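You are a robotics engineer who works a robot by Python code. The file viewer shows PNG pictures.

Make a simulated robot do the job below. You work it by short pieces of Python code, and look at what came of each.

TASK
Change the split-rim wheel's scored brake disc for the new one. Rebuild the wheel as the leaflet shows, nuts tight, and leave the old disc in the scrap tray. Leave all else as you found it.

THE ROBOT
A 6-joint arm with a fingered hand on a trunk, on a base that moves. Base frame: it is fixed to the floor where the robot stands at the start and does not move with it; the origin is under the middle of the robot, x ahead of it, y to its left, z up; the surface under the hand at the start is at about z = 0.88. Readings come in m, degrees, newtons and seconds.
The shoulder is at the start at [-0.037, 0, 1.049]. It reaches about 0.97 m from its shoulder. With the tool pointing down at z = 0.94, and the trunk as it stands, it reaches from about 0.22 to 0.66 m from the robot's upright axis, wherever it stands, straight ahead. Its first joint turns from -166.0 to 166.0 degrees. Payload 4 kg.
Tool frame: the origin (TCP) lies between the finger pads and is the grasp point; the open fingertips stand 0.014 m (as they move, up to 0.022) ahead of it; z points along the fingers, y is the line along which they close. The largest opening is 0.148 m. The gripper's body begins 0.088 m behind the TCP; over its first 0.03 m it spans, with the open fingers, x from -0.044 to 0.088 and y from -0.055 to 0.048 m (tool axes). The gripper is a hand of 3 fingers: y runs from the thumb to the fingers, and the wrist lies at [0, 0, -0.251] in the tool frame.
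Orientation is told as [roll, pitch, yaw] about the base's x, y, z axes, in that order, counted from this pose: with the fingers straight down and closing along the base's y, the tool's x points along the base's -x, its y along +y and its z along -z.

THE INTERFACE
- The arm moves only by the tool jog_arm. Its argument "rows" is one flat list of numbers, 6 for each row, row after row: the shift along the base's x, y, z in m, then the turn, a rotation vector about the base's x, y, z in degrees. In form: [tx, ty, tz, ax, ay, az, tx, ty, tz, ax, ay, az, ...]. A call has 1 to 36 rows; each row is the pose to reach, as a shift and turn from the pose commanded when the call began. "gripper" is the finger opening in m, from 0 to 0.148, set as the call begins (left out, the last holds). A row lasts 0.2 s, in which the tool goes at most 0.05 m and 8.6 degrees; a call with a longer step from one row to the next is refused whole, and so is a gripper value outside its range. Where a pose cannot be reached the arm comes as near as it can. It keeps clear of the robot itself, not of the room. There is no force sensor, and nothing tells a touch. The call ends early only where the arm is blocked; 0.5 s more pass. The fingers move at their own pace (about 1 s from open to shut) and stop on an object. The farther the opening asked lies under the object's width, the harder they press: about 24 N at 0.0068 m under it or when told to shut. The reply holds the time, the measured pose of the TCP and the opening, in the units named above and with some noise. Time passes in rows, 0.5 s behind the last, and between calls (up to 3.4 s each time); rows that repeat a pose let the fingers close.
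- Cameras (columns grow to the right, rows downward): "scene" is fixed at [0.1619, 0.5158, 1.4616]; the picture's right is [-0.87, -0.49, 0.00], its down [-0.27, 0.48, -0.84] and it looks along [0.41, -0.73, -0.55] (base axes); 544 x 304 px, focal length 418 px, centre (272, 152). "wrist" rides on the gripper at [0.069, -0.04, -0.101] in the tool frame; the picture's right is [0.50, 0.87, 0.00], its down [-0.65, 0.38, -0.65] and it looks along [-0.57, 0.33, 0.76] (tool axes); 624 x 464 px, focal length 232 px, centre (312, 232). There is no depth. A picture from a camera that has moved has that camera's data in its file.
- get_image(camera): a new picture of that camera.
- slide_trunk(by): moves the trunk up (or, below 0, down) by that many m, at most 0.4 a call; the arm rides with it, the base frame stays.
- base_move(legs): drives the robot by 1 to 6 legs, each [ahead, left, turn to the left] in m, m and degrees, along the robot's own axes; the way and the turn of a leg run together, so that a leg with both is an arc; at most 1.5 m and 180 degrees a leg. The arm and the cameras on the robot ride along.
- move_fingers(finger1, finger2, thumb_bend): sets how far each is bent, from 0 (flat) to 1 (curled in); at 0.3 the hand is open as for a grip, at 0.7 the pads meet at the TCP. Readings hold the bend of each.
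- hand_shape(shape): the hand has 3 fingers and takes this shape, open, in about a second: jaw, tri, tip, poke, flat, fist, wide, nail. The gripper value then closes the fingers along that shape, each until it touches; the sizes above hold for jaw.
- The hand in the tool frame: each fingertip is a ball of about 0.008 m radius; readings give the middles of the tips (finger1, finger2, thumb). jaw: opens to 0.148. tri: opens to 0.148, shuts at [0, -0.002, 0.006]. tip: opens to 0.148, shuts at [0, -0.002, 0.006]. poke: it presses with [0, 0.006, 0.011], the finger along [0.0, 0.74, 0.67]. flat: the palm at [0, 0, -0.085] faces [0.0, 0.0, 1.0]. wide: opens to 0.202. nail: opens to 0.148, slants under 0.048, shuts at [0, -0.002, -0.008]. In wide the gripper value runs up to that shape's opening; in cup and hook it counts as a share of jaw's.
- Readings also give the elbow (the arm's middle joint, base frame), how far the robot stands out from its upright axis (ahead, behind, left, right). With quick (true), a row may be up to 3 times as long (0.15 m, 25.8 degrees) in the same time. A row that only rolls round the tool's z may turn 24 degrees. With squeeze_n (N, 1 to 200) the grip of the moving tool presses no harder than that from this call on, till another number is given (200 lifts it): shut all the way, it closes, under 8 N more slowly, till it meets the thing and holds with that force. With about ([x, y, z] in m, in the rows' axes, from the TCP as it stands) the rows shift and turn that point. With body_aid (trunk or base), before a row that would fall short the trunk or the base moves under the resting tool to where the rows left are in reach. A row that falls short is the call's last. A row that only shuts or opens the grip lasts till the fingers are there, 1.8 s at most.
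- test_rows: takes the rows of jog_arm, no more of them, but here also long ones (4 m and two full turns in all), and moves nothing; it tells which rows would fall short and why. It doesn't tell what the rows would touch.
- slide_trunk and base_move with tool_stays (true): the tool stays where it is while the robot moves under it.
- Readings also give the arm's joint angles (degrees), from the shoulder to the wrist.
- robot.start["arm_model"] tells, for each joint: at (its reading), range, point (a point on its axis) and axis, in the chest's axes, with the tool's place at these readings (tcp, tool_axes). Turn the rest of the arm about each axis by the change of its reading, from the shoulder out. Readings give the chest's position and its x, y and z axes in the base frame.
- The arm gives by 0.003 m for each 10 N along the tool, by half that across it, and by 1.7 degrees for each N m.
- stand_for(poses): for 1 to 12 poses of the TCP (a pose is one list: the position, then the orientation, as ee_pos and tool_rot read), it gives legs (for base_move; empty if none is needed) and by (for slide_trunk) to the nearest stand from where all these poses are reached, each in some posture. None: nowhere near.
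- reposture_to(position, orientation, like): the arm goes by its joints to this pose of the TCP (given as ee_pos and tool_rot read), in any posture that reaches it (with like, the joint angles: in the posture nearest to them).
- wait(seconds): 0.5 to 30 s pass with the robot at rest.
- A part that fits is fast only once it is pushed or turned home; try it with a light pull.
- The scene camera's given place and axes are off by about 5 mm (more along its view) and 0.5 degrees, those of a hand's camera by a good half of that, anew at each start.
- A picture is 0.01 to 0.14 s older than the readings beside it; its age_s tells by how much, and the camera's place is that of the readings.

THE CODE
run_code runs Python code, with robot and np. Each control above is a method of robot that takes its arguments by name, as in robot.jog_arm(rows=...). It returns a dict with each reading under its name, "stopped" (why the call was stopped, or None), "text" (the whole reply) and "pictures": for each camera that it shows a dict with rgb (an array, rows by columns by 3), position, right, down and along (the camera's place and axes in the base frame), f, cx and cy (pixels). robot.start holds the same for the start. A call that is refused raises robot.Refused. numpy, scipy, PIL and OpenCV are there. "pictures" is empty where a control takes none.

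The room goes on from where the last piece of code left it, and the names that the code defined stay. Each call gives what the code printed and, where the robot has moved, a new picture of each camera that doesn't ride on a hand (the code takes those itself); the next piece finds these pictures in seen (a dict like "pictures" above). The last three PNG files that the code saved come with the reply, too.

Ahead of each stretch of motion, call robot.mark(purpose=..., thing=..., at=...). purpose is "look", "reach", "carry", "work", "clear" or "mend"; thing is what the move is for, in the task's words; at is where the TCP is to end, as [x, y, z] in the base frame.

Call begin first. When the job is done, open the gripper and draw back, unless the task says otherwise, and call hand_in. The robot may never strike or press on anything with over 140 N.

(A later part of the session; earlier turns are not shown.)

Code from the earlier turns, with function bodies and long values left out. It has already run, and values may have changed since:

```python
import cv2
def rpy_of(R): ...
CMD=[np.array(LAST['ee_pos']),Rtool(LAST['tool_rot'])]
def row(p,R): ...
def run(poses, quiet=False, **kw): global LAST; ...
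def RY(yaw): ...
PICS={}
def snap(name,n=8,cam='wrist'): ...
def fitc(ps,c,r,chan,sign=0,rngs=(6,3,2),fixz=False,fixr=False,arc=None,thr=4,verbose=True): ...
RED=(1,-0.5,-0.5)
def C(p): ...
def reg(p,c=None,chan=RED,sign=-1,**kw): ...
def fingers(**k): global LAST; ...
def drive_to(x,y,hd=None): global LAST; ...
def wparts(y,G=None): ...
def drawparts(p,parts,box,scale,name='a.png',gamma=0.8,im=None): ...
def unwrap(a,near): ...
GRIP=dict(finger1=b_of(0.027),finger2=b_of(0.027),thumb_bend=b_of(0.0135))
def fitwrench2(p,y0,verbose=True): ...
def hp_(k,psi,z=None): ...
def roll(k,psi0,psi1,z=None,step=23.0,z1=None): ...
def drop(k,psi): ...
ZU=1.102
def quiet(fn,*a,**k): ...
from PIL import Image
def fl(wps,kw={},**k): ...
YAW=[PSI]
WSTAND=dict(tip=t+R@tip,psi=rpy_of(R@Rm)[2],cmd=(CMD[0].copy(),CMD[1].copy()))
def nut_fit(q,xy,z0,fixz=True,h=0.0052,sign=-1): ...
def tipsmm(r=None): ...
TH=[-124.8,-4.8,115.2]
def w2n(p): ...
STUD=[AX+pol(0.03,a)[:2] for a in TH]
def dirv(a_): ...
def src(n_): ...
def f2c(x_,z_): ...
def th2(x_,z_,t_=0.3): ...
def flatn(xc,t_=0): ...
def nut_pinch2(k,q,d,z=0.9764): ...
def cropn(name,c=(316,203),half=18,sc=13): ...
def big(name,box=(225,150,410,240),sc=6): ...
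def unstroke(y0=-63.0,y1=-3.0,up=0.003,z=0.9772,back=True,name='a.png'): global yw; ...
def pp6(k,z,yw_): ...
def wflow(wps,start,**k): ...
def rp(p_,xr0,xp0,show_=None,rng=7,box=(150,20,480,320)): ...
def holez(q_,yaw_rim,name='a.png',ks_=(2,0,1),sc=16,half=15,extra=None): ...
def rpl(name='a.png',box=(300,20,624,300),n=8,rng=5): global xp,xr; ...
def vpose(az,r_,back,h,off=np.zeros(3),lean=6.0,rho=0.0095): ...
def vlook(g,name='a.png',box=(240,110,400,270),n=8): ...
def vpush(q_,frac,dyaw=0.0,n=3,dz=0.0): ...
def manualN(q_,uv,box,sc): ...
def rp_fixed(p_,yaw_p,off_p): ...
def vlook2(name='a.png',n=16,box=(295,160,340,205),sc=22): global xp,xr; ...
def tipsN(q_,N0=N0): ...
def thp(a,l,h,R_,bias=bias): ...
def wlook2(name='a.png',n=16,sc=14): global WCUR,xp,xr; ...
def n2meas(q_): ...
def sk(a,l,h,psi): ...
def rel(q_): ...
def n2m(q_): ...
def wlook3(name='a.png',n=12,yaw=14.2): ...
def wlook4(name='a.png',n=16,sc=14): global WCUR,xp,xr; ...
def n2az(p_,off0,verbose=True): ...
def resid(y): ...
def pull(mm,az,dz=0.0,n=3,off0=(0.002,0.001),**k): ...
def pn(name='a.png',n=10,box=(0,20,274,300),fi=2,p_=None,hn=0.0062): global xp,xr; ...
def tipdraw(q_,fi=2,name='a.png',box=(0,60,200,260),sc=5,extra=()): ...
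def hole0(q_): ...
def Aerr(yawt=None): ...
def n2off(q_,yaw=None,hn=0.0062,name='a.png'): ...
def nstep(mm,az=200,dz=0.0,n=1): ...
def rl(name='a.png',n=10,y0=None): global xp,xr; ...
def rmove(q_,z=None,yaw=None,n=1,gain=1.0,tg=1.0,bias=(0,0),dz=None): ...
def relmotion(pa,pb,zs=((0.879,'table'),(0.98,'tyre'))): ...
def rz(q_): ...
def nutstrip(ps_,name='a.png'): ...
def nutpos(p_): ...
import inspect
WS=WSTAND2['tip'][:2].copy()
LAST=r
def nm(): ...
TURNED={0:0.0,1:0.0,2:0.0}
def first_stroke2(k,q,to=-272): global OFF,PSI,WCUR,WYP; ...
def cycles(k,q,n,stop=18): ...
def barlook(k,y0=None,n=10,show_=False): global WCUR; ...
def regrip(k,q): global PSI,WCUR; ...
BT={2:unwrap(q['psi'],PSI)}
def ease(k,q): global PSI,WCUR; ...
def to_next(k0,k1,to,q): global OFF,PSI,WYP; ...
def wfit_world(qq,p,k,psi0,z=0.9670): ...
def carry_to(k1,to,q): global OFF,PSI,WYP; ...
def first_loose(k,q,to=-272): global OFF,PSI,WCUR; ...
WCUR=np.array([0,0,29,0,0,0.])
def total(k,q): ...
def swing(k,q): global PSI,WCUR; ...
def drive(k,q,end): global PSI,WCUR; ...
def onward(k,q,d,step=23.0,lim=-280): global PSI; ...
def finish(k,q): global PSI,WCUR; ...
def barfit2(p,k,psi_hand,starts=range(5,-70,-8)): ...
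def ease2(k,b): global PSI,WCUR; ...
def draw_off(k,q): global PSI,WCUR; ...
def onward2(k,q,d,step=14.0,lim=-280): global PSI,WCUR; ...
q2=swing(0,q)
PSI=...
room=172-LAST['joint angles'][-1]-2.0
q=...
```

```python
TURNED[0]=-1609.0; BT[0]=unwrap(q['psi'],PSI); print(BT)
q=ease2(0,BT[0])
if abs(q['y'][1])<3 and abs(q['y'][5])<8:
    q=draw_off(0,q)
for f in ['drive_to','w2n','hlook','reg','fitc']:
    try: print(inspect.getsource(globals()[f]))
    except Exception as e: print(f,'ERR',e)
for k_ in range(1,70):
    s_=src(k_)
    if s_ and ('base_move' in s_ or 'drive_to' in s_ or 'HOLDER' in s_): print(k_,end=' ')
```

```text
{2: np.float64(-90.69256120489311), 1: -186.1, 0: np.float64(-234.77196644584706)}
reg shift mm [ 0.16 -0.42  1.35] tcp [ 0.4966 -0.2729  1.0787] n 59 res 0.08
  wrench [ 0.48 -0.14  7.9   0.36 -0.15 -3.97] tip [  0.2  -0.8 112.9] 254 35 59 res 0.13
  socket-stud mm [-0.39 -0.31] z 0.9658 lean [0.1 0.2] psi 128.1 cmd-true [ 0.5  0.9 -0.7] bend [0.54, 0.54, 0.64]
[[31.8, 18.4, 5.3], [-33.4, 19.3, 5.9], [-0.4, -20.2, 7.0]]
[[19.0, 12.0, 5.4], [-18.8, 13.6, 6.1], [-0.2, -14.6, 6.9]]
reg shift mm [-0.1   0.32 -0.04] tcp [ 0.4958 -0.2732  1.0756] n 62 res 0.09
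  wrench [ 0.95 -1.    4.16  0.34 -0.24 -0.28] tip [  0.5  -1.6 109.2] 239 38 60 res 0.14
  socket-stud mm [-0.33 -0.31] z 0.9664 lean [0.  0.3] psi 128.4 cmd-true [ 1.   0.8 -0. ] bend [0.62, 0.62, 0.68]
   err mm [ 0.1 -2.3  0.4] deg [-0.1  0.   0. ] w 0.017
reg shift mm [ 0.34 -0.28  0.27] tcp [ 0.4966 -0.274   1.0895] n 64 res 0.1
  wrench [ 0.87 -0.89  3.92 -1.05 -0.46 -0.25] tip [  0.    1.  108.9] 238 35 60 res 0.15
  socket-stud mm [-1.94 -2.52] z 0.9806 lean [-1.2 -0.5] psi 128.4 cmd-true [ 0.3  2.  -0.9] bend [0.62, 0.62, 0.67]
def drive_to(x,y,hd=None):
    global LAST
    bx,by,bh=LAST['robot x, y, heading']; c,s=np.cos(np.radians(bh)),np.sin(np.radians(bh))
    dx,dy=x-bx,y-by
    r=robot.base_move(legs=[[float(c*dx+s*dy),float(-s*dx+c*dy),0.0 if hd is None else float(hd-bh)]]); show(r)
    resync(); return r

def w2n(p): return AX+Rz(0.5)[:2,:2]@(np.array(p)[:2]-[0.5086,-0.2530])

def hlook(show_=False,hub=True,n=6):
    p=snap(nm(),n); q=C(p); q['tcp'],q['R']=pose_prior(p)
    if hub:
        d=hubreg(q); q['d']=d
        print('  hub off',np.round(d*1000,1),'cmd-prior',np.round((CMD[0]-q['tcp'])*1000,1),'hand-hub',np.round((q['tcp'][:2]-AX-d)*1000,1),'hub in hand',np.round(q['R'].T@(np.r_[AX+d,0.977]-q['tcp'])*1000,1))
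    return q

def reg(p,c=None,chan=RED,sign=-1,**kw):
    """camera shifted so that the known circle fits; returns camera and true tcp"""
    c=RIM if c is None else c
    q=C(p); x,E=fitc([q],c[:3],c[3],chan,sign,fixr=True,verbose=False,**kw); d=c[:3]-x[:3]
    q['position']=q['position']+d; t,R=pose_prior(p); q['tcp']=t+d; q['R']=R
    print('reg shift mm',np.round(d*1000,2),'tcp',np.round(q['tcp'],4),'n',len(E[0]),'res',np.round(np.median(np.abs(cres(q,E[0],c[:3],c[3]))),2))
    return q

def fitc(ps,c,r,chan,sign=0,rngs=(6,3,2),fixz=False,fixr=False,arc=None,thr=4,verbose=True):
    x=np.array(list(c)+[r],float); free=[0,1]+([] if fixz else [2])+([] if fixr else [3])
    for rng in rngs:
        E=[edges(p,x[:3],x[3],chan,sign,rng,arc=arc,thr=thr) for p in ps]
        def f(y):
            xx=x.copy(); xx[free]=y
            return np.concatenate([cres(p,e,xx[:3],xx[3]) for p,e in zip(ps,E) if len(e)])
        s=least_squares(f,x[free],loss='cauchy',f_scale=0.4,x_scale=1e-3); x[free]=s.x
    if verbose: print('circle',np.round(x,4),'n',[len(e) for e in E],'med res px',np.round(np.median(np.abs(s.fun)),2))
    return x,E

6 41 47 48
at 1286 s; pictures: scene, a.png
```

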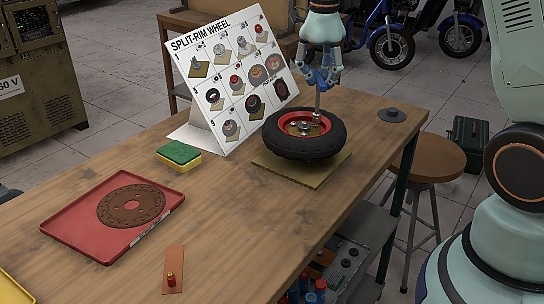

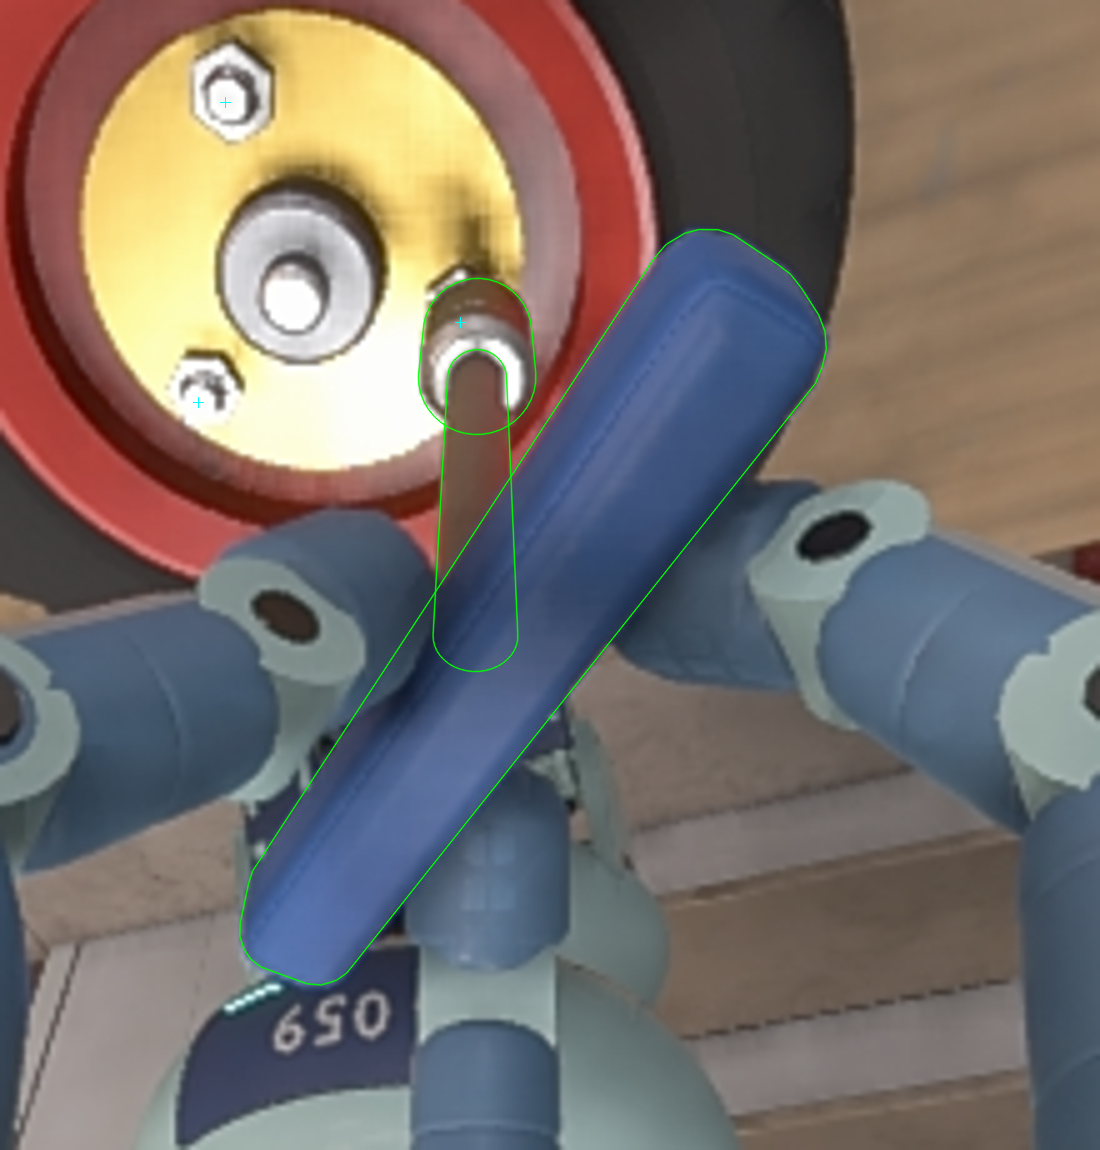

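```python
for k_ in (1,2):
    try:
        xy_,a_,y_=nut_fit(q,STUD[k_],0.9725,fixz=True); print(k_,np.round((xy_-STUD[k_])*1000,1))
    except Exception as e: print(e)
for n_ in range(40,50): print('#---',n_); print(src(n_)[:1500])
for k_,p_ in PICS.items():
    r_0=p_.get('read') or {}
    if 'time_s' in r_0 and r_0['time_s']<110: print(k_,r_0['time_s'],r_0['ee_pos'],r_0['tool_rot'],r_0.get('robot x, y, heading'),r_0.get('trunk travel left (down, up)'))
```

```text
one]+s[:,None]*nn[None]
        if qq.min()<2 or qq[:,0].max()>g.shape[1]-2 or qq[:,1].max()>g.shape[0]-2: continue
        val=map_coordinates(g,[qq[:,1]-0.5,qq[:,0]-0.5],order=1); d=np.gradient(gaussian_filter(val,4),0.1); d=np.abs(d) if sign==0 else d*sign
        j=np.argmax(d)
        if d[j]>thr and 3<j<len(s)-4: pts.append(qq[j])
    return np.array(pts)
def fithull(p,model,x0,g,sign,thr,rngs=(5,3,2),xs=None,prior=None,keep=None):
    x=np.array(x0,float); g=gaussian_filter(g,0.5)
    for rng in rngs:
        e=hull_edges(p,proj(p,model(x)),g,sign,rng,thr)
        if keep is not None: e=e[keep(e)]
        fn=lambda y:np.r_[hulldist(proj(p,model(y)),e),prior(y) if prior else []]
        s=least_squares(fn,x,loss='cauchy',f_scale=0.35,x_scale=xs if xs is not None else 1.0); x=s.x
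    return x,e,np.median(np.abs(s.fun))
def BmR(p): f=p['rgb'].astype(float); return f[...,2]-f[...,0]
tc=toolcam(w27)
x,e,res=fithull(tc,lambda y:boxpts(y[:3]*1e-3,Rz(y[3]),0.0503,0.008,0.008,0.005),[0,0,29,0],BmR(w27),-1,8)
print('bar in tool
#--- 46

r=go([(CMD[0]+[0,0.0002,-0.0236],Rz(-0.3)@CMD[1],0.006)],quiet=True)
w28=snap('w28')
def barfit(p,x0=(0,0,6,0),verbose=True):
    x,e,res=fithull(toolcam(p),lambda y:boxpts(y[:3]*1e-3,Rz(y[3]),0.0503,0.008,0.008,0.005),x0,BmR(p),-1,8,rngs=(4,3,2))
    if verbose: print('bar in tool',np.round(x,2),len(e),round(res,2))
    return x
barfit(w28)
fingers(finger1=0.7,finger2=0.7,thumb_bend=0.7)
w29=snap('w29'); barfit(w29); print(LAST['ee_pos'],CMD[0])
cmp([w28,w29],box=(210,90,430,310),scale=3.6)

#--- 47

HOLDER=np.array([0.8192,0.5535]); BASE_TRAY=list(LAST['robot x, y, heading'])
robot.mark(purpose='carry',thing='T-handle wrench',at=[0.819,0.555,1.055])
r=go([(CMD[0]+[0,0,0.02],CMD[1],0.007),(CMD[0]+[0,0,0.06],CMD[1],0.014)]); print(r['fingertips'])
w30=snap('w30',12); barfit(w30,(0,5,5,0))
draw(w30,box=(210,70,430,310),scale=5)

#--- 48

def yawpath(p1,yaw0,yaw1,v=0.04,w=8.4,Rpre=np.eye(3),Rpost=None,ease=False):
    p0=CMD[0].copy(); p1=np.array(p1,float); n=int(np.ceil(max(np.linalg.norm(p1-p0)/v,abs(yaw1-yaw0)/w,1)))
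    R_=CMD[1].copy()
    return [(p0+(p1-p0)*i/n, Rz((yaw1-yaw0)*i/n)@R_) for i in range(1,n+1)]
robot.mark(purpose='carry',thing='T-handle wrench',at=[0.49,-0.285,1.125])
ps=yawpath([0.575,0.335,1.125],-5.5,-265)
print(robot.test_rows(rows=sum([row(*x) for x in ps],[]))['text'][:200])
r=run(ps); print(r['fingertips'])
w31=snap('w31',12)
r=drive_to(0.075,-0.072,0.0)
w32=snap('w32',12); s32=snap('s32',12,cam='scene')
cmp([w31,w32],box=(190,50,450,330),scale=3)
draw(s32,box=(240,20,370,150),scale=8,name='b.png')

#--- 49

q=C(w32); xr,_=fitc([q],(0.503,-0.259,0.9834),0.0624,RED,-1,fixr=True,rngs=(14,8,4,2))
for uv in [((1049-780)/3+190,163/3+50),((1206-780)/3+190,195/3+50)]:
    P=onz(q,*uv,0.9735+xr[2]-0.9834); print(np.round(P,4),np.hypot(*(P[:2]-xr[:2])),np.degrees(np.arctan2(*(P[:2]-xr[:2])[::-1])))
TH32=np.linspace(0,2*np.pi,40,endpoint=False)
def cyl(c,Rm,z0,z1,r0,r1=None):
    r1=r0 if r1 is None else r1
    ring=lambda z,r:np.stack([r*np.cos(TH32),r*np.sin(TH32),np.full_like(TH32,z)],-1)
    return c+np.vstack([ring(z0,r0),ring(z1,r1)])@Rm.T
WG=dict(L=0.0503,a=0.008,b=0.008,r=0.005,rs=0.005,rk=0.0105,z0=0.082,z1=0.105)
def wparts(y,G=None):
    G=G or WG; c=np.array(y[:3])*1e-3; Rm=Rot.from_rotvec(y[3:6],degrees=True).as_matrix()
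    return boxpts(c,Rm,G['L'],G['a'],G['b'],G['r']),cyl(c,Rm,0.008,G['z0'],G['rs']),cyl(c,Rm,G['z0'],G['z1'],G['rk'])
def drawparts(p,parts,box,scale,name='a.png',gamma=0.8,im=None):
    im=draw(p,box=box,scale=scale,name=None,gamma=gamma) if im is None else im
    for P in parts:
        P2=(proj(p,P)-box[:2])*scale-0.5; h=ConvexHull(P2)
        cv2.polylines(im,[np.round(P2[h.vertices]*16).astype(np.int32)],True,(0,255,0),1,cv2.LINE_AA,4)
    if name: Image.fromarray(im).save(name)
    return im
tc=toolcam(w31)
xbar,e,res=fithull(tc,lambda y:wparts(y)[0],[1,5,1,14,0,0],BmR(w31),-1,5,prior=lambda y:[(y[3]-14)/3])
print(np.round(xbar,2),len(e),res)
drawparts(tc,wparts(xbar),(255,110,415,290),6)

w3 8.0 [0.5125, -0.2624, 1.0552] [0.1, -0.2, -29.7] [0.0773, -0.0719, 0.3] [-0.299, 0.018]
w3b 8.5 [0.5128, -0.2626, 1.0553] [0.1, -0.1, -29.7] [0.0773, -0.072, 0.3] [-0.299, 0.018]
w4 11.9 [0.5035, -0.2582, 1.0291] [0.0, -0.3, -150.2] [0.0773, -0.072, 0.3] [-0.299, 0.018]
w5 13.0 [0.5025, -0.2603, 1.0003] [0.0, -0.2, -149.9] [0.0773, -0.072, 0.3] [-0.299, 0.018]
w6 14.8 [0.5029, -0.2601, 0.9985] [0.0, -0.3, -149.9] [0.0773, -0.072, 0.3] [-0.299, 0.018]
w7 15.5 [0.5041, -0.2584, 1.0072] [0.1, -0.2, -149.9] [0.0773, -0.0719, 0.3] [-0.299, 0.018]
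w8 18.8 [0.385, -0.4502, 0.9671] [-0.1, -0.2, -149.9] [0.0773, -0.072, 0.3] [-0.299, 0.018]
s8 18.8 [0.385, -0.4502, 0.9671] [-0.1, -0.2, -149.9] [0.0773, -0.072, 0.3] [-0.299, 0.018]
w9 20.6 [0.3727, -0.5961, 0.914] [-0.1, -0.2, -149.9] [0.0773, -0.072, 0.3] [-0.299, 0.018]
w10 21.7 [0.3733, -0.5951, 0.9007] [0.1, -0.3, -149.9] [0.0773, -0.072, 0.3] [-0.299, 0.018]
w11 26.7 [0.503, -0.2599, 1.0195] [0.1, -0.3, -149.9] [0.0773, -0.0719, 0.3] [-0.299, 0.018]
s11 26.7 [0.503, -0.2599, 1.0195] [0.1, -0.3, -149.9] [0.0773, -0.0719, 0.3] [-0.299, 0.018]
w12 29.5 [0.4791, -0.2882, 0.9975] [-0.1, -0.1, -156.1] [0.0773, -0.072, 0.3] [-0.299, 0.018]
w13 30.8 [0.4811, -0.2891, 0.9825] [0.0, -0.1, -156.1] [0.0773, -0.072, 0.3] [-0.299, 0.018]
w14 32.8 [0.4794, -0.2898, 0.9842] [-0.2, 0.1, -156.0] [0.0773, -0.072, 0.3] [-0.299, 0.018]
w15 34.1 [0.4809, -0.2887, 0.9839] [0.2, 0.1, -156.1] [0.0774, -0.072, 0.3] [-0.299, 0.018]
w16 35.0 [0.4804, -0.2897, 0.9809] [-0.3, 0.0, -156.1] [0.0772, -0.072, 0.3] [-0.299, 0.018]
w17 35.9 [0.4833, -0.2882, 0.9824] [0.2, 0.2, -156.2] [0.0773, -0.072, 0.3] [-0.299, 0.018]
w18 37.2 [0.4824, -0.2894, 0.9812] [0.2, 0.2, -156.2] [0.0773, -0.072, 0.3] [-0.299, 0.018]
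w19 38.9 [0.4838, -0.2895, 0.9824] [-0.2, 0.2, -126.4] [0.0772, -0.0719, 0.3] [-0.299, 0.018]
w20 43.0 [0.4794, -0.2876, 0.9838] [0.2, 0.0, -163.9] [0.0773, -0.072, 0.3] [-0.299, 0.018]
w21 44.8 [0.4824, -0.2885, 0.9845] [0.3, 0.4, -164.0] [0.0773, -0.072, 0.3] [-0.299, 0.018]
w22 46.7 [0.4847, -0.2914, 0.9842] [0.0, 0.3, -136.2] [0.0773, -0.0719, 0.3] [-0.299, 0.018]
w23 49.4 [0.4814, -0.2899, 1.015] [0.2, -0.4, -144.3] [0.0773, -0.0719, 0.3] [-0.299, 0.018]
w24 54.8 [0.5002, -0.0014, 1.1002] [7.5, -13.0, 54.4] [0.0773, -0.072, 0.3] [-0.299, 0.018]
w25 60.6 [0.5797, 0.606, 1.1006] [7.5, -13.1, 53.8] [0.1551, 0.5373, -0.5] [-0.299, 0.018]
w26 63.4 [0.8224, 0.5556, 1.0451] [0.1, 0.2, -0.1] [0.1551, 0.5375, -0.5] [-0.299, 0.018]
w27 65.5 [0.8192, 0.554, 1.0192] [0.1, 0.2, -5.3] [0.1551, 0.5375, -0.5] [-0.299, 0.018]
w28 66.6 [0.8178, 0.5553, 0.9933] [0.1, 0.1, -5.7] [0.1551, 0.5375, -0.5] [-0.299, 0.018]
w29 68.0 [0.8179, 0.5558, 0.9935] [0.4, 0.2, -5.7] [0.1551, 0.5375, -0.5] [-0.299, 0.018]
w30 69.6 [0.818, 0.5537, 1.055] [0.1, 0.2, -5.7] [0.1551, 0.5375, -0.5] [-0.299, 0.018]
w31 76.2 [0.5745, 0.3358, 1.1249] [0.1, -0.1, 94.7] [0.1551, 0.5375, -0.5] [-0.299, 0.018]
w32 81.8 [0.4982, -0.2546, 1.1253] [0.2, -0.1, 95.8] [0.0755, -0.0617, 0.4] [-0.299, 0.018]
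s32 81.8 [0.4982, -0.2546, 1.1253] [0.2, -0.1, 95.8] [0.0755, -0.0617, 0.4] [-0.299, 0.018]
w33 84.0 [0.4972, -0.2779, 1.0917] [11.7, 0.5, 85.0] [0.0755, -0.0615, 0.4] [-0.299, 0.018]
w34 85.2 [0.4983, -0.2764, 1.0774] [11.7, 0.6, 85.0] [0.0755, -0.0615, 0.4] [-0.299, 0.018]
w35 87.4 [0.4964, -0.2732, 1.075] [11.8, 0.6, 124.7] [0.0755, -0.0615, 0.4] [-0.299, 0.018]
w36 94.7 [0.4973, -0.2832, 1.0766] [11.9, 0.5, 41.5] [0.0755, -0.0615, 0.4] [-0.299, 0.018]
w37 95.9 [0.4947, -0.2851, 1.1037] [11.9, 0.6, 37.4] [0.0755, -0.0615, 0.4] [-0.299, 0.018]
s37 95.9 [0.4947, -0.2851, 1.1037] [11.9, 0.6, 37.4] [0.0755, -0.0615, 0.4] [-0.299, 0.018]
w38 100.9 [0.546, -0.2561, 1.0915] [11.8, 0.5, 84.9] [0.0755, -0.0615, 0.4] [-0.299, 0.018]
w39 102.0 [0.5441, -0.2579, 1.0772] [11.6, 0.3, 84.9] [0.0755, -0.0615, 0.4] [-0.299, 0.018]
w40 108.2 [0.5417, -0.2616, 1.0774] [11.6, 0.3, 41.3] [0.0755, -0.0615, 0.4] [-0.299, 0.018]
at 1286 s; pictures: none, as the robot has not moved
```

```python
for k_ in (1,2):
    try:
        xy_,a_,y_=nut_fit(q,STUD[k_],0.9725,fixz=True); print(k_,np.round((xy_-STUD[k_])*1000,1))
    except Exception as e: print(e)
p=PICS['w11']; q0=C(p); x0,_=quiet(fitc,[q0],(0.503,-0.259,0.9834),0.0624,RED,-1,fixr=True,rngs=(14,8,4,2)); print(x0)
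for k_ in range(3):
    try: xy_,a_,y_=nut_fit(q0,x0[:2]+0.03*dirv(TH[k_]-0.5)[:2],x0[2]-0.9834+0.9725,fixz=True)
    except Exception as e: print(e)
Image.fromarray(np.vstack([np.hstack([PICS['w25']['rgb'],PICS['w26']['rgb']]),np.hstack([PICS['w30']['rgb'],PICS['w31']['rgb']])])).save('a.png')
Image.fromarray(cv2.resize(PICS['w30']['rgb'][90:290,220:420],None,fx=5,fy=5,interpolation=cv2.INTER_CUBIC)).save('b.png')
Image.fromarray(cv2.resize(PICS['w11']['rgb'][120:330,200:430],None,fx=5,fy=5,interpolation=cv2.INTER_CUBIC)).save('c.png')
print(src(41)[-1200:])
```

```text
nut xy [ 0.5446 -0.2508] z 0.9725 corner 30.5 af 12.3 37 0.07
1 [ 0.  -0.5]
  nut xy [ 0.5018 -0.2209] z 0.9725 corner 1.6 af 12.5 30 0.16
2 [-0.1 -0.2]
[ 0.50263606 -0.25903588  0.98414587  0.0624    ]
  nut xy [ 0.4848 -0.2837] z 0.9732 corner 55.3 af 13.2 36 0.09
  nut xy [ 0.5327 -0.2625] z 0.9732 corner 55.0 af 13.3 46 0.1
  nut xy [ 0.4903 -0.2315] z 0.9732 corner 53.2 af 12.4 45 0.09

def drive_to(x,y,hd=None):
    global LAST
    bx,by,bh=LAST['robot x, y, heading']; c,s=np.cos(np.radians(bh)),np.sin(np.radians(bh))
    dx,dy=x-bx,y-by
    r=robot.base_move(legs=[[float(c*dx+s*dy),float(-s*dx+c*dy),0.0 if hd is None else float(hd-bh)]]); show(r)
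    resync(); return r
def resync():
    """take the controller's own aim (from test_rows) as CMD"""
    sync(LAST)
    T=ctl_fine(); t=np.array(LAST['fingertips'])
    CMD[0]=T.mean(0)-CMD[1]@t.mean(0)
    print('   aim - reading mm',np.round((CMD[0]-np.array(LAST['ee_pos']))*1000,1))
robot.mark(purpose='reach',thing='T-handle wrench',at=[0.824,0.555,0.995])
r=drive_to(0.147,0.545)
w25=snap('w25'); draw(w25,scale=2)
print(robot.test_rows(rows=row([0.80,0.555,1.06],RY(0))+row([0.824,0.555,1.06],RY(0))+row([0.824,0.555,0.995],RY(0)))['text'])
at 1286 s; pictures: a.png, b.png, c.png
```

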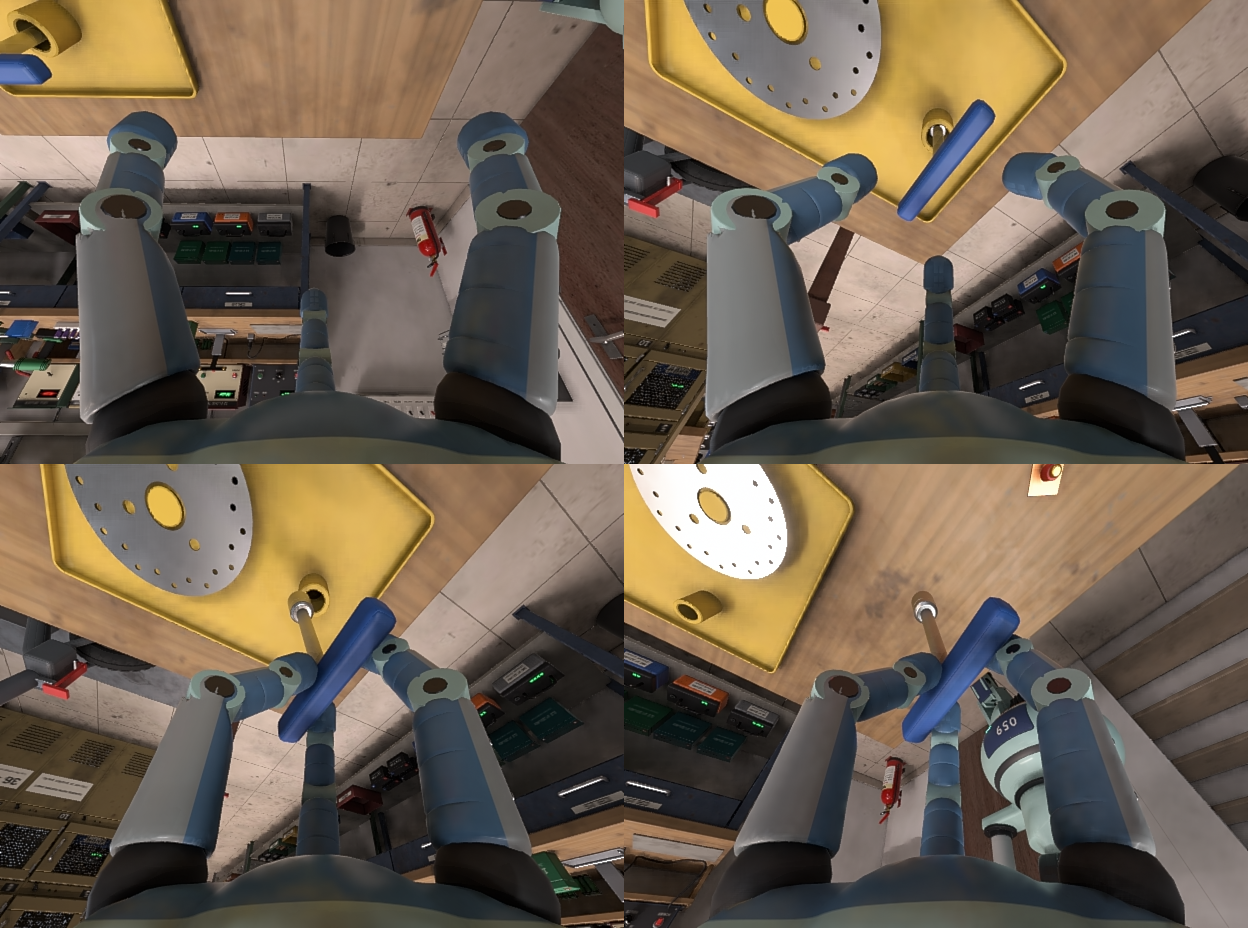

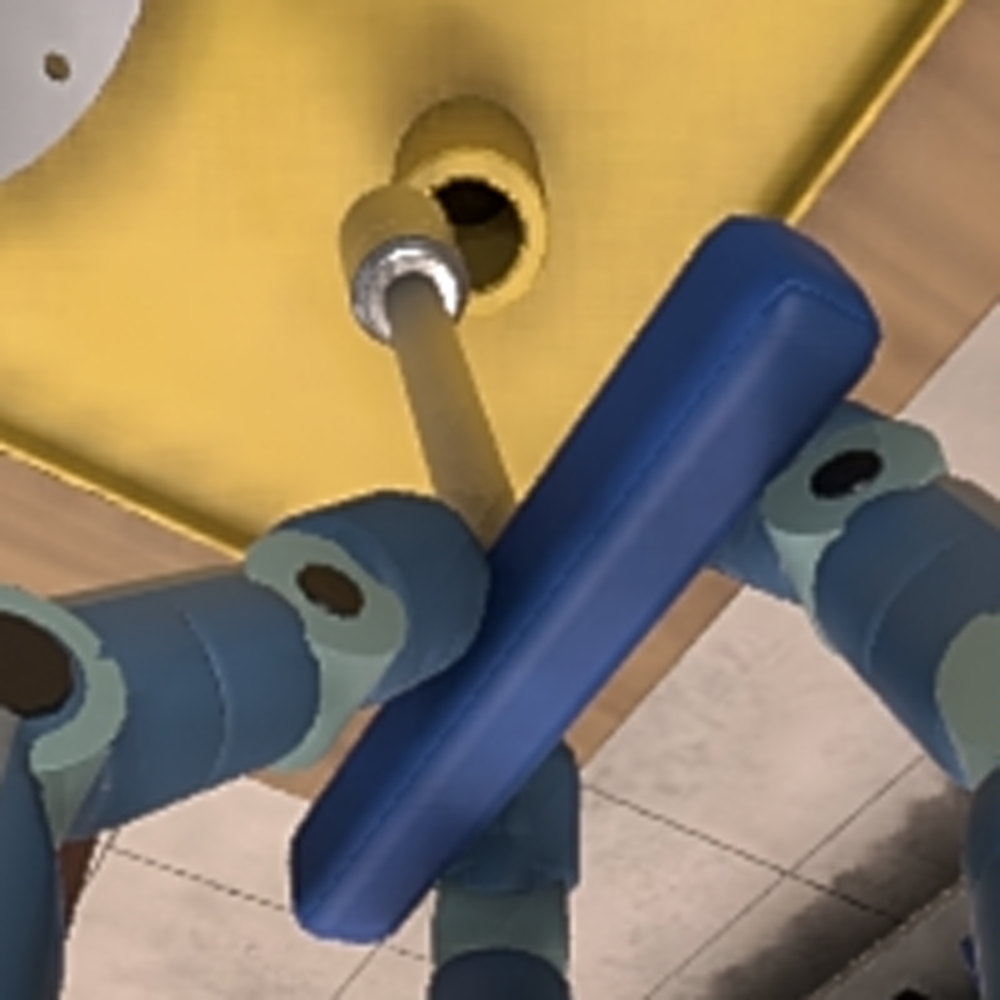

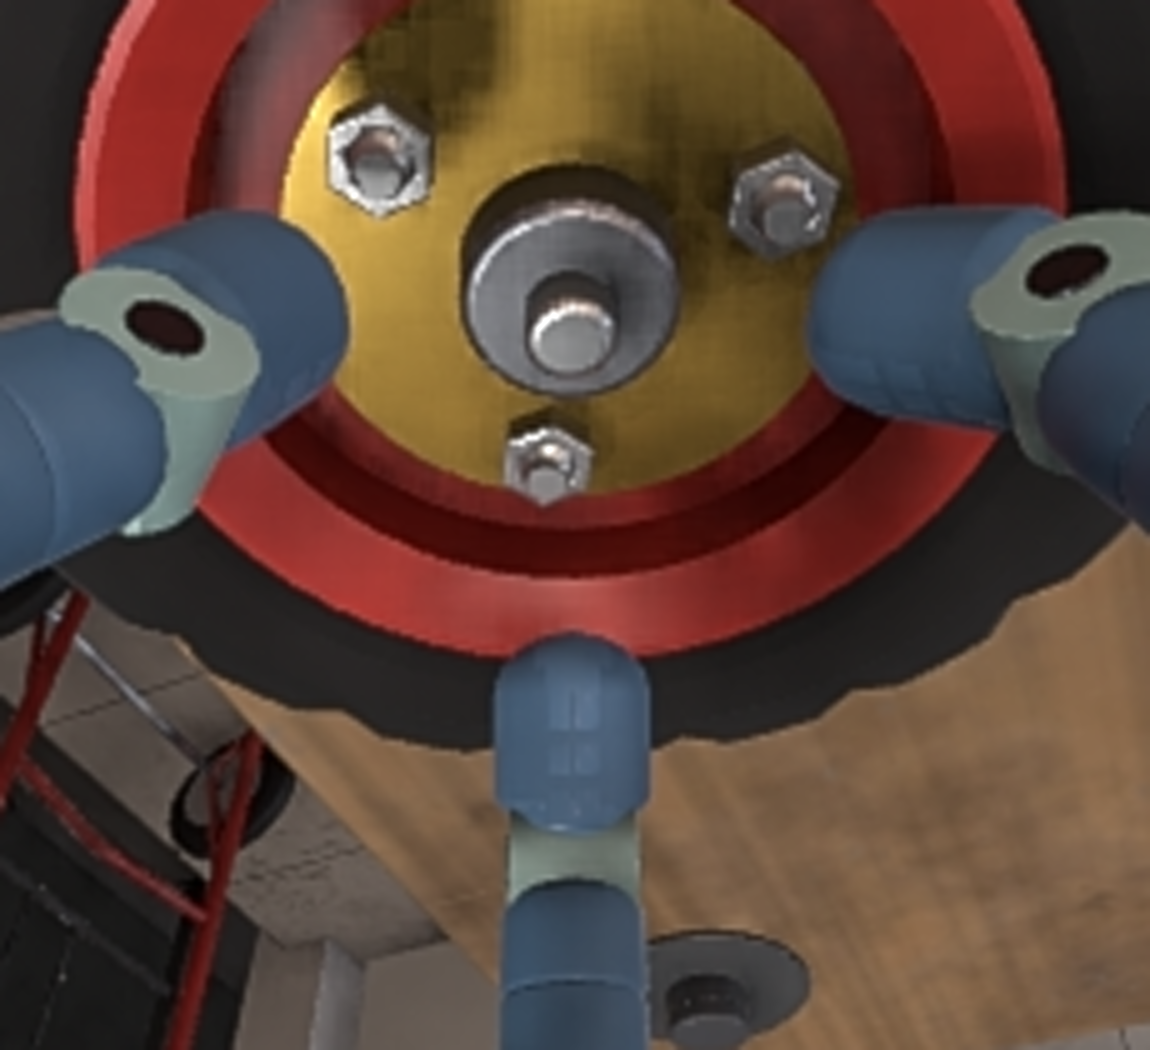

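```python
rows_=[]
for k_,p_ in PICS.items():
    r_0=p_.get('read') or {}
    if 'time_s' not in r_0 or not k_.startswith('w'): continue
    b_=r_0['robot x, y, heading']; e_=r_0['ee_pos']; az=np.degrees(np.arctan2(e_[1]-b_[1],e_[0]-b_[0]))
    yw=unwrap(r_0['tool_rot'][2],-91+az-r_0['joint angles'][-1])
    rows_.append((r_0['time_s'],k_,e_,yw,r_0['bend'],r_0.get('shape')))
rows_.sort(key=lambda x:x[0]); last=None; out=[]
for t_,k_,e_,yw,b_,sh in rows_:
    if (66<t_<345) :
        key=(round(e_[2],2),round(yw/4),tuple(b_))
        if key!=last: out.append('%s %.0f (%.3f %.3f %.3f) %.0f %s'%(k_,t_,*e_,yw,'G' if b_[0]>0.57 else 'L'))
        last=key
print('\n'.join(out))
```

```text
w28 67 (0.818 0.555 0.993) -6 L
w29 68 (0.818 0.556 0.994) -6 L
w30 70 (0.818 0.554 1.055) -6 L
w31 76 (0.575 0.336 1.125) -265 L
w32 82 (0.498 -0.255 1.125) -264 L
w33 84 (0.497 -0.278 1.092) -275 L
w34 85 (0.498 -0.276 1.077) -275 L
w35 87 (0.496 -0.273 1.075) -235 L
w36 95 (0.497 -0.283 1.077) 41 L
w37 96 (0.495 -0.285 1.104) 37 L
w38 101 (0.546 -0.256 1.091) -275 L
w39 102 (0.544 -0.258 1.077) -275 L
w40 108 (0.542 -0.262 1.077) 41 L
w42 113 (0.545 -0.254 1.095) -266 L
w43 114 (0.545 -0.255 1.081) -263 L
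w44 116 (0.544 -0.254 1.086) -263 G
w45 116 (0.537 -0.252 1.077) -264 G
w48 119 (0.548 -0.254 1.072) -264 G
w51 126 (0.542 -0.255 1.066) 44 G
w52 131 (0.500 -0.221 1.080) -273 G
w53 132 (0.500 -0.227 1.071) -273 G
w56 137 (0.496 -0.225 1.035) -274 L
w57 140 (0.496 -0.226 1.034) -274 G
w58 142 (0.493 -0.223 1.033) -231 G
w60 145 (0.483 -0.222 1.034) -230 L
w61 148 (0.502 -0.239 1.079) -261 L
w62 150 (0.501 -0.239 1.077) -261 G
w64 152 (0.497 -0.224 1.078) -221 G
w65 156 (0.497 -0.226 1.078) 42 L
w66 160 (0.495 -0.226 1.101) -142 L
w67 163 (0.495 -0.225 1.077) 46 L
w68 166 (0.497 -0.227 1.101) -143 L
w69 170 (0.495 -0.226 1.077) 48 L
w70 173 (0.497 -0.227 1.103) -141 L
w71 176 (0.495 -0.226 1.077) 49 L
w72 179 (0.496 -0.227 1.102) -141 L
w73 182 (0.497 -0.226 1.077) 50 L
w74 185 (0.497 -0.225 1.101) -139 L
w75 188 (0.498 -0.227 1.078) 54 L
w76 190 (0.498 -0.227 1.078) 48 G
w77 192 (0.495 -0.227 1.109) 48 G
w78 196 (0.539 -0.255 1.093) -262 G
w80 197 (0.539 -0.256 1.085) -262 G
w81 199 (0.538 -0.255 1.084) -252 G
w82 202 (0.540 -0.254 1.078) 42 G
w83 207 (0.540 -0.253 1.101) -139 L
w84 210 (0.539 -0.255 1.076) 45 L
w85 212 (0.538 -0.255 1.076) 36 G
w86 217 (0.491 -0.277 1.093) -262 G
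w89 218 (0.492 -0.278 1.085) -262 G
w90 220 (0.492 -0.277 1.084) -253 G
w91 221 (0.493 -0.278 1.098) -252 G
w92 222 (0.492 -0.276 1.085) -253 G
w93 222 (0.491 -0.277 1.083) -253 G
w94 226 (0.494 -0.277 1.078) 42 G
w95 230 (0.492 -0.278 1.103) -138 L
w96 233 (0.494 -0.278 1.079) 48 L
w97 236 (0.493 -0.278 1.102) -130 L
w98 239 (0.493 -0.278 1.078) 48 L
w99 242 (0.493 -0.278 1.101) -138 L
w100 246 (0.493 -0.278 1.078) 48 L
w101 249 (0.493 -0.278 1.102) -133 L
w102 251 (0.492 -0.278 1.077) 48 L
w103 255 (0.492 -0.278 1.103) -137 L
w104 258 (0.495 -0.278 1.078) 48 L
w105 261 (0.491 -0.277 1.101) -143 L
w106 264 (0.492 -0.278 1.078) 47 L
w107 267 (0.492 -0.277 1.102) -144 L
w108 270 (0.493 -0.278 1.077) 44 L
w109 272 (0.494 -0.280 1.077) 34 G
w110 274 (0.498 -0.208 1.120) -26 G
w111 278 (0.495 -0.225 1.094) -252 G
w114 280 (0.496 -0.225 1.088) -252 G
w116 286 (0.495 -0.226 1.077) 42 G
w117 290 (0.497 -0.225 1.101) -138 L
w118 293 (0.498 -0.227 1.077) 48 L
w121 296 (0.497 -0.225 1.101) -143 L
w122 299 (0.496 -0.227 1.078) 44 L
w123 302 (0.496 -0.227 1.102) -148 L
w124 305 (0.496 -0.227 1.079) 41 L
w126 306 (0.496 -0.227 1.078) 29 G
w127 312 (0.538 -0.254 1.093) -265 G
w128 312 (0.538 -0.255 1.088) -266 G
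w133 315 (0.538 -0.255 1.083) -266 G
w134 318 (0.540 -0.255 1.079) 42 G
w135 322 (0.539 -0.256 1.101) -138 L
w136 325 (0.539 -0.256 1.077) 48 L
w137 328 (0.540 -0.254 1.103) -142 L
w138 331 (0.540 -0.254 1.077) 47 L
w140 333 (0.540 -0.254 1.077) 36 G
w141 338 (0.524 0.328 1.014) -0 G
w142 339 (0.523 0.328 0.992) -0 G
w143 341 (0.523 0.328 0.991) -0 L
at 1286 s; pictures: none, as the robot has not moved
```

```python
last=None; out=[]
for t_,k_,e_,yw,b_,sh in rows_:
    nearW=np.hypot(e_[0]-WS[0],e_[1]-WS[1])<0.03 or np.hypot(*(np.array(e_[:2])-w2n(WSTAND['tip'])))<0.04
    if t_>345 and (e_[2]>1.07 or nearW):
        key=(round(e_[2],2),round(yw/6),b_[0]>0.57)
        if key!=last: out.append('%s %.0f (%.3f %.3f %.3f) %.0f %s'%(k_,t_,*e_,yw,'G' if b_[0]>0.57 else 'L'))
        last=key
print('\n'.join(out)); print(WSTAND)
```

```text
w448 848 (0.523 0.334 1.031) -179 L
w449 850 (0.521 0.332 0.992) -179 L
w450 852 (0.522 0.333 0.987) -179 G
w451 856 (0.543 -0.253 1.096) -244 G
w452 857 (0.546 -0.251 1.089) -244 G
w456 862 (0.544 -0.251 1.084) -232 G
w457 863 (0.542 -0.248 1.077) -238 G
w458 866 (0.544 -0.251 1.078) -214 L
w459 868 (0.543 -0.250 1.079) -270 L
w460 872 (0.545 -0.251 1.102) -80 L
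w461 875 (0.545 -0.249 1.077) -272 L
w462 878 (0.545 -0.249 1.077) -35 L
w463 880 (0.544 -0.250 1.078) 5 L
w464 882 (0.544 -0.250 1.078) -4 G
w465 885 (0.476 -0.023 1.003) -0 G
w466 886 (0.476 -0.024 0.991) -0 G
w467 888 (0.476 -0.024 0.991) -0 L
w506 939 (0.475 -0.025 1.029) -180 L
w507 940 (0.474 -0.023 0.988) -180 L
w508 941 (0.474 -0.023 0.988) -180 G
w509 945 (0.481 -0.238 1.106) -196 G
w510 946 (0.481 -0.236 1.097) -196 G
w514 950 (0.484 -0.239 1.097) -136 G
w520 956 (0.497 -0.220 1.096) -199 G
w522 958 (0.486 -0.222 1.118) -198 G
w523 961 (0.518 -0.228 1.096) -121 G
w525 967 (0.472 -0.026 1.002) -181 G
w526 968 (0.472 -0.024 0.988) -181 G
w527 969 (0.472 -0.024 0.988) -181 L
w586 1053 (0.473 -0.025 1.030) -0 L
w587 1055 (0.473 -0.024 0.991) -0 L
w588 1056 (0.473 -0.024 0.991) -0 G
w589 1059 (0.503 -0.223 1.099) 24 G
w591 1059 (0.500 -0.220 1.093) 24 G
w594 1064 (0.501 -0.219 1.081) 24 G
w595 1067 (0.502 -0.220 1.080) -272 G
w596 1071 (0.502 -0.221 1.100) -92 L
w597 1074 (0.501 -0.222 1.078) -272 L
w598 1076 (0.503 -0.222 1.101) -91 L
w599 1079 (0.502 -0.221 1.078) -272 L
w600 1083 (0.503 -0.222 1.102) -83 L
w601 1086 (0.503 -0.223 1.079) -272 L
w602 1089 (0.502 -0.222 1.102) -91 L
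w603 1092 (0.502 -0.219 1.078) -272 L
w604 1095 (0.502 -0.222 1.103) -83 L
w605 1098 (0.503 -0.220 1.078) -272 L
w606 1102 (0.502 -0.221 1.101) -87 L
w607 1105 (0.502 -0.221 1.079) -272 L
w608 1108 (0.502 -0.221 1.102) -79 L
w609 1111 (0.501 -0.221 1.077) -271 L
w612 1112 (0.501 -0.222 1.078) -277 L
w613 1115 (0.503 -0.221 1.103) -73 L
w614 1118 (0.501 -0.221 1.077) -72 G
w615 1119 (0.501 -0.221 1.078) -95 G
w616 1120 (0.503 -0.221 1.078) -111 G
w617 1121 (0.502 -0.223 1.079) -124 G
w618 1123 (0.501 -0.220 1.078) -91 G
w620 1129 (0.544 -0.250 1.098) -67 G
w622 1131 (0.501 -0.221 1.103) -88 L
w623 1134 (0.500 -0.219 1.075) -88 G
w624 1134 (0.501 -0.221 1.089) -88 G
w625 1136 (0.546 -0.249 1.095) -65 G
w626 1137 (0.543 -0.250 1.089) -66 G
w628 1139 (0.544 -0.251 1.085) -66 G
w630 1144 (0.545 -0.249 1.078) -272 L
w631 1148 (0.543 -0.251 1.102) -85 L
w632 1151 (0.543 -0.249 1.078) -272 L
w633 1154 (0.545 -0.252 1.102) -84 L
w634 1158 (0.545 -0.251 1.079) -272 L
w635 1161 (0.545 -0.249 1.102) -86 L
w636 1164 (0.546 -0.251 1.078) -272 L
w637 1168 (0.544 -0.251 1.103) -89 L
w638 1170 (0.545 -0.250 1.079) -272 L
w639 1175 (0.545 -0.251 1.102) -78 L
w641 1178 (0.545 -0.251 1.079) -272 L
w642 1181 (0.545 -0.251 1.102) -89 L
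w643 1184 (0.544 -0.251 1.079) -272 L
w644 1187 (0.545 -0.251 1.102) -82 L
w645 1189 (0.546 -0.250 1.080) -180 L
w646 1190 (0.545 -0.252 1.078) -226 L
w647 1191 (0.544 -0.249 1.078) -272 L
w649 1194 (0.544 -0.249 1.102) -73 L
w650 1198 (0.544 -0.249 1.079) -116 G
w651 1199 (0.544 -0.249 1.079) -146 G
w652 1200 (0.544 -0.252 1.078) -176 G
w653 1201 (0.545 -0.249 1.078) -191 G
w654 1202 (0.545 -0.249 1.078) -206 G
w655 1203 (0.542 -0.252 1.079) -221 G
w656 1204 (0.541 -0.248 1.081) -235 G
w658 1207 (0.545 -0.250 1.079) -187 L
w659 1209 (0.546 -0.252 1.075) -183 G
w660 1210 (0.544 -0.251 1.091) -183 G
w661 1214 (0.499 -0.272 1.092) -65 G
w664 1216 (0.498 -0.271 1.084) -65 G
w666 1221 (0.496 -0.273 1.077) -272 L
w667 1224 (0.499 -0.273 1.104) -89 L
w668 1227 (0.497 -0.272 1.080) -272 L
w669 1231 (0.499 -0.271 1.102) -90 L
w670 1233 (0.497 -0.273 1.079) -272 L
w671 1237 (0.497 -0.274 1.103) -89 L
w672 1240 (0.498 -0.273 1.078) -272 L
w673 1244 (0.497 -0.274 1.103) -86 L
w674 1247 (0.497 -0.273 1.077) -272 L
w675 1251 (0.497 -0.273 1.102) -90 L
w676 1254 (0.497 -0.273 1.078) -272 L
w677 1257 (0.499 -0.273 1.103) -90 L
w678 1259 (0.497 -0.272 1.078) -272 L
w679 1263 (0.496 -0.273 1.103) -88 L
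w680 1266 (0.497 -0.273 1.079) -272 L
w682 1269 (0.497 -0.271 1.101) -82 L
w683 1273 (0.497 -0.273 1.080) -172 G
w684 1274 (0.498 -0.272 1.078) -200 G
w685 1275 (0.498 -0.272 1.078) -212 G
w686 1275 (0.498 -0.272 1.078) -224 G
w687 1276 (0.497 -0.274 1.079) -236 G
w688 1277 (0.497 -0.272 1.078) -247 G
w689 1278 (0.498 -0.273 1.077) -259 G
w690 1279 (0.498 -0.271 1.079) -271 G
w691 1280 (0.497 -0.271 1.080) -279 G
w692 1281 (0.495 -0.270 1.080) -285 G
w693 1283 (0.497 -0.273 1.078) -236 L
w694 1285 (0.497 -0.273 1.076) -232 G
w695 1286 (0.497 -0.274 1.089) -232 G
{'tip': array([0.52167492, 0.32794397, 0.87878279]), 'psi': np.float64(-0.07380500189016116), 'cmd': (array([0.52222686, 0.32814381, 0.99120691]), array([[-0.99993133,  0.00782404, -0.00872459],
       [ 0.00810883,  0.99941918, -0.03309915],
       [ 0.00846055, -0.03316762, -0.99941399]]))}
at 1286 s; pictures: none, as the robot has not moved
```

```python
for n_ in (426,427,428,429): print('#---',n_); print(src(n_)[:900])
print(w2n([0.819,0.5535]))
# later visits to the tray
for k_,p_ in PICS.items():
    r_0=p_.get('read') or {}
    if 'time_s' in r_0 and r_0['robot x, y, heading'][1]>0.2 and r_0['time_s']>110: print(k_,r_0['time_s'],r_0['ee_pos'],r_0['tool_rot'],r_0['robot x, y, heading'])
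print(sorted({(tuple(np.round(p_['read']['robot x, y, heading'],2))) for p_ in PICS.values() if p_.get('read') and 'time_s' in p_['read']}))
```

```text
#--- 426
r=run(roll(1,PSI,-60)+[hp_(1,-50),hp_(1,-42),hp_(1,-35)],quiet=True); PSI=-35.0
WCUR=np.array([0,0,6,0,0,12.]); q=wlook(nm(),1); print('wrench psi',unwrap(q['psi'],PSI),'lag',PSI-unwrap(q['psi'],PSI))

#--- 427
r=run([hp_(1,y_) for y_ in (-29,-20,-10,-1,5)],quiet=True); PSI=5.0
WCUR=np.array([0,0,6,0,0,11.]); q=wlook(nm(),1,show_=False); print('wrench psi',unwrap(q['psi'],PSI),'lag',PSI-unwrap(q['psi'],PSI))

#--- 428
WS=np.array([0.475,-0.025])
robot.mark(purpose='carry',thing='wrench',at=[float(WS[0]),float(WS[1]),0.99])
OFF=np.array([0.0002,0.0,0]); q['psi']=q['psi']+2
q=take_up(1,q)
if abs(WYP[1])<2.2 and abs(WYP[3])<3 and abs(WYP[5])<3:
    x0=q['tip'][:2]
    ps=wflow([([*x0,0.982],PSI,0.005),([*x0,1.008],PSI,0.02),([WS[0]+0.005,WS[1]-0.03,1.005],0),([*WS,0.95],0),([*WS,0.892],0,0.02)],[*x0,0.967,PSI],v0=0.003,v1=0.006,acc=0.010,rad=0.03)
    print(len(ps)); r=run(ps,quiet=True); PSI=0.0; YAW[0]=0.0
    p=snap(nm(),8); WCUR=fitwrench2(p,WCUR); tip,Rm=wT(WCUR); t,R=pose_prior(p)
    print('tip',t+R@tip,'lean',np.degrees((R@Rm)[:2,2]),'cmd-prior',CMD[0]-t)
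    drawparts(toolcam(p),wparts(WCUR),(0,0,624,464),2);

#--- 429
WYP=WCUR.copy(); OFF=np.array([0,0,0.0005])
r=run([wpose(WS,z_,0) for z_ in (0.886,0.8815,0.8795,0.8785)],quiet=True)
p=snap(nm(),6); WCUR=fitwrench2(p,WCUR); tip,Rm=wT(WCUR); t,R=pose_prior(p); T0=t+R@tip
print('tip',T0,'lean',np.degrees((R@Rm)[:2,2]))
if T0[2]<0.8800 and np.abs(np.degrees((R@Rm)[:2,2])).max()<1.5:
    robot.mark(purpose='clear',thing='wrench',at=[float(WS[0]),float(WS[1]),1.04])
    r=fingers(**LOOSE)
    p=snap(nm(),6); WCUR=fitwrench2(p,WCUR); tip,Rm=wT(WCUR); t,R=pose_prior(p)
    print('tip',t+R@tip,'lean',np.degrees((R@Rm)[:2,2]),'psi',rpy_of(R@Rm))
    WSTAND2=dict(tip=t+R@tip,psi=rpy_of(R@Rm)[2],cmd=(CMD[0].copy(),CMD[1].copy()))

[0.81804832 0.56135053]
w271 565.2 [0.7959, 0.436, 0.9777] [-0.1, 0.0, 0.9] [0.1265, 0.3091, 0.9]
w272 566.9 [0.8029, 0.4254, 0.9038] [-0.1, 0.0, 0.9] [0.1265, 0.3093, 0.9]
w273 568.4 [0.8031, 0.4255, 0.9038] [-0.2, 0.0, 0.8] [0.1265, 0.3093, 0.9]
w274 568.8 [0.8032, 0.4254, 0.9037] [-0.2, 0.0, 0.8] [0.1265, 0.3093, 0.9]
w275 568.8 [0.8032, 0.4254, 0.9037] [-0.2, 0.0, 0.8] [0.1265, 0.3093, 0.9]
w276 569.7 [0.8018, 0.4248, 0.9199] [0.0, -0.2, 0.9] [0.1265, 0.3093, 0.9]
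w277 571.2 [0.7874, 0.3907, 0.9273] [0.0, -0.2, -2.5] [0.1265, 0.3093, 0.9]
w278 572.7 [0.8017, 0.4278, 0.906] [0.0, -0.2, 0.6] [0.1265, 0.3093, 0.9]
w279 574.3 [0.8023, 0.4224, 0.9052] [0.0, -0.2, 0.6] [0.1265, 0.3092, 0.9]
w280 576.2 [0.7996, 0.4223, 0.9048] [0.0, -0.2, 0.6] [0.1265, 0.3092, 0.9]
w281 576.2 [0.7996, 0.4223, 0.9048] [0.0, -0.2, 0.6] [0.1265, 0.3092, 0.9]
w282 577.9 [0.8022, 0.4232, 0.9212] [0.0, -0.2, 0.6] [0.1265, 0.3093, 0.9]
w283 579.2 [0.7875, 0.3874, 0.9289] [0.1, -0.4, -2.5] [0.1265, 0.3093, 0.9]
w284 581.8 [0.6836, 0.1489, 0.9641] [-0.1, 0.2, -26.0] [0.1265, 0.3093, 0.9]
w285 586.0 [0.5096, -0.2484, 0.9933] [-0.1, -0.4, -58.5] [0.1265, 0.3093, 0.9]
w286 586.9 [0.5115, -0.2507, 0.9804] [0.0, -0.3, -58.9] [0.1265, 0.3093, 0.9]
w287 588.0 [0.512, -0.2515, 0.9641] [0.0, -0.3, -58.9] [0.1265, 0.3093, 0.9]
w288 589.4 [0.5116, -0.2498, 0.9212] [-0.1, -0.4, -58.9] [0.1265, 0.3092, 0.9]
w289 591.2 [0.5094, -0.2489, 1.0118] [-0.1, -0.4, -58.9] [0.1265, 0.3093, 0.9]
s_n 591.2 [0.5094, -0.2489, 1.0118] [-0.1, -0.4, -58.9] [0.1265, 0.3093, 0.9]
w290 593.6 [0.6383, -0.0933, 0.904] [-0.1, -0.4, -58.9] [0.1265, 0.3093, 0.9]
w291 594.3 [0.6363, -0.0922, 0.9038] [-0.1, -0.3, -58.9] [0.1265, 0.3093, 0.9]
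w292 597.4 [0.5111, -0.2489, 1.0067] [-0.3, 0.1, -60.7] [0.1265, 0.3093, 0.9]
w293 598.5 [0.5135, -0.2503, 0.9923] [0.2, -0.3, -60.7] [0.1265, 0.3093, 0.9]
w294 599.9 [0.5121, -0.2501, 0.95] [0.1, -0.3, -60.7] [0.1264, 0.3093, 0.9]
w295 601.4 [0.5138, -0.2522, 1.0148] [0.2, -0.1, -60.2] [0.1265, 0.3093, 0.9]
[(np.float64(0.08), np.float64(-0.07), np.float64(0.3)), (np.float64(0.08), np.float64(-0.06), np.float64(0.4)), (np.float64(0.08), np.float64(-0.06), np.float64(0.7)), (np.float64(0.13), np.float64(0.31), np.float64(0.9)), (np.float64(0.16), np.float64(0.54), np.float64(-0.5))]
at 1286 s; pictures: none, as the robot has not moved
```

```python
WYP=q['y'].copy(); HOLD2=w2n([0.819,0.5535])
robot.mark(purpose='carry',thing='T-handle wrench',at=[float(HOLD2[0]),float(HOLD2[1]),0.993])
YAW[0]=unwrap(rpy_of(CMD[1])[2],-232); c=CMD[0].copy()
r=fl([(c+[0,0,0.018],YAW[0]+4,0.012),(c+[0.012,0.03,0.045],YAW[0]+32)],vmax=0.03,v0=0.006,v1=0.008,acc=0.012,rad=0.015)
pN=snap(nm(),10); qN=reg(pN)
for k_ in range(3):
    try: xy_,a_,y_=nut_fit(qN,STUD[k_],0.9725,fixz=True); print(k_,np.round((xy_-STUD[k_])*1000,1))
    except Exception as e: print(e)
Image.fromarray(cv2.resize(pN['rgb'][60:290,200:460],None,fx=4,fy=4,interpolation=cv2.INTER_CUBIC)).save('b.png')
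BASE_WHEEL=list(LAST['robot x, y, heading'])
r=drive_to(0.147,0.52)
YAW[0]=unwrap(rpy_of(CMD[1])[2],YAW[0]); print(CMD[0],YAW[0],LAST['robot x, y, heading'])
print(robot.test_rows(rows=row([0.78,0.53,1.09],RY(-100))+row([*HOLD2,1.06],RY(-5))+row([*HOLD2,0.99],RY(-5)))['text'])
p=snap(nm(),6); WCUR=fitwrench2(p,WYP); Image.fromarray(p['rgb']).resize((1248,928)).save('a.png')
```

```text
err mm [-0.7 -0.1  0.2] deg [-0.2  0.2  0. ] w 0.017
   rows 6 t 1288.0 pos [0.5082, -0.2421, 1.1338] rot [0.3, -0.1, 160.1] bend [0.62, 0.62, 0.67] q7 85.9
reg shift mm [ 1.26 -0.01  0.5 ] tcp [ 0.509  -0.2426  1.1343] n 69 res 0.08
  nut xy [ 0.4977 -0.2726] z 0.9725 corner 39.5 af 12.0 26 0.1
0 [ 0.1 -0.1]
  nut xy [ 0.5445 -0.2508] z 0.9725 corner 30.2 af 12.3 32 0.08
1 [-0.  -0.4]
  nut xy [ 0.502 -0.221] z 0.9725 corner 6.5 af 11.8 16 0.06
2 [ 0.1 -0.3]
t 1294.0 stopped None pos [0.5703, 0.3527, 1.1323] rot [0.2, -0.1, 159.4] w 0.017 bend [0.62, 0.62, 0.67]
   q [24.0, 12.2, 0.0, 97.7, 2.4, 64.9, 85.9] base [0.1435, 0.5388, 0.3] trunk [-0.299, 0.018] out [0.532, 0.26, 0.352, 0.26]
   aim - reading mm [ 0.8 -0.5  1.5]
[0.57112887 0.3521528  1.13381938] -200.60000000000002 [0.1435, 0.5388, 0.3]
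would fall short: row 2, 3 (row 2: joint 6 at its end (1 is at the shoulder); short by 0.023 m and 103.0 degrees; another posture of the arm reaches the last pose; with body_aid the robot looks for a place from which the rows are in reach)
fingertips at the last pose, as now bent (base frame): [[0.8, 0.576, 0.985], [0.838, 0.573, 0.984], [0.817, 0.548, 0.984]]
  wrench [ 0.61 -0.65  4.43 -0.9  -0.25 -0.37] tip [  0.2   1.  109.4] 237 36 60 res 0.12
at 1294 s; pictures: scene, b.png, a.png
```

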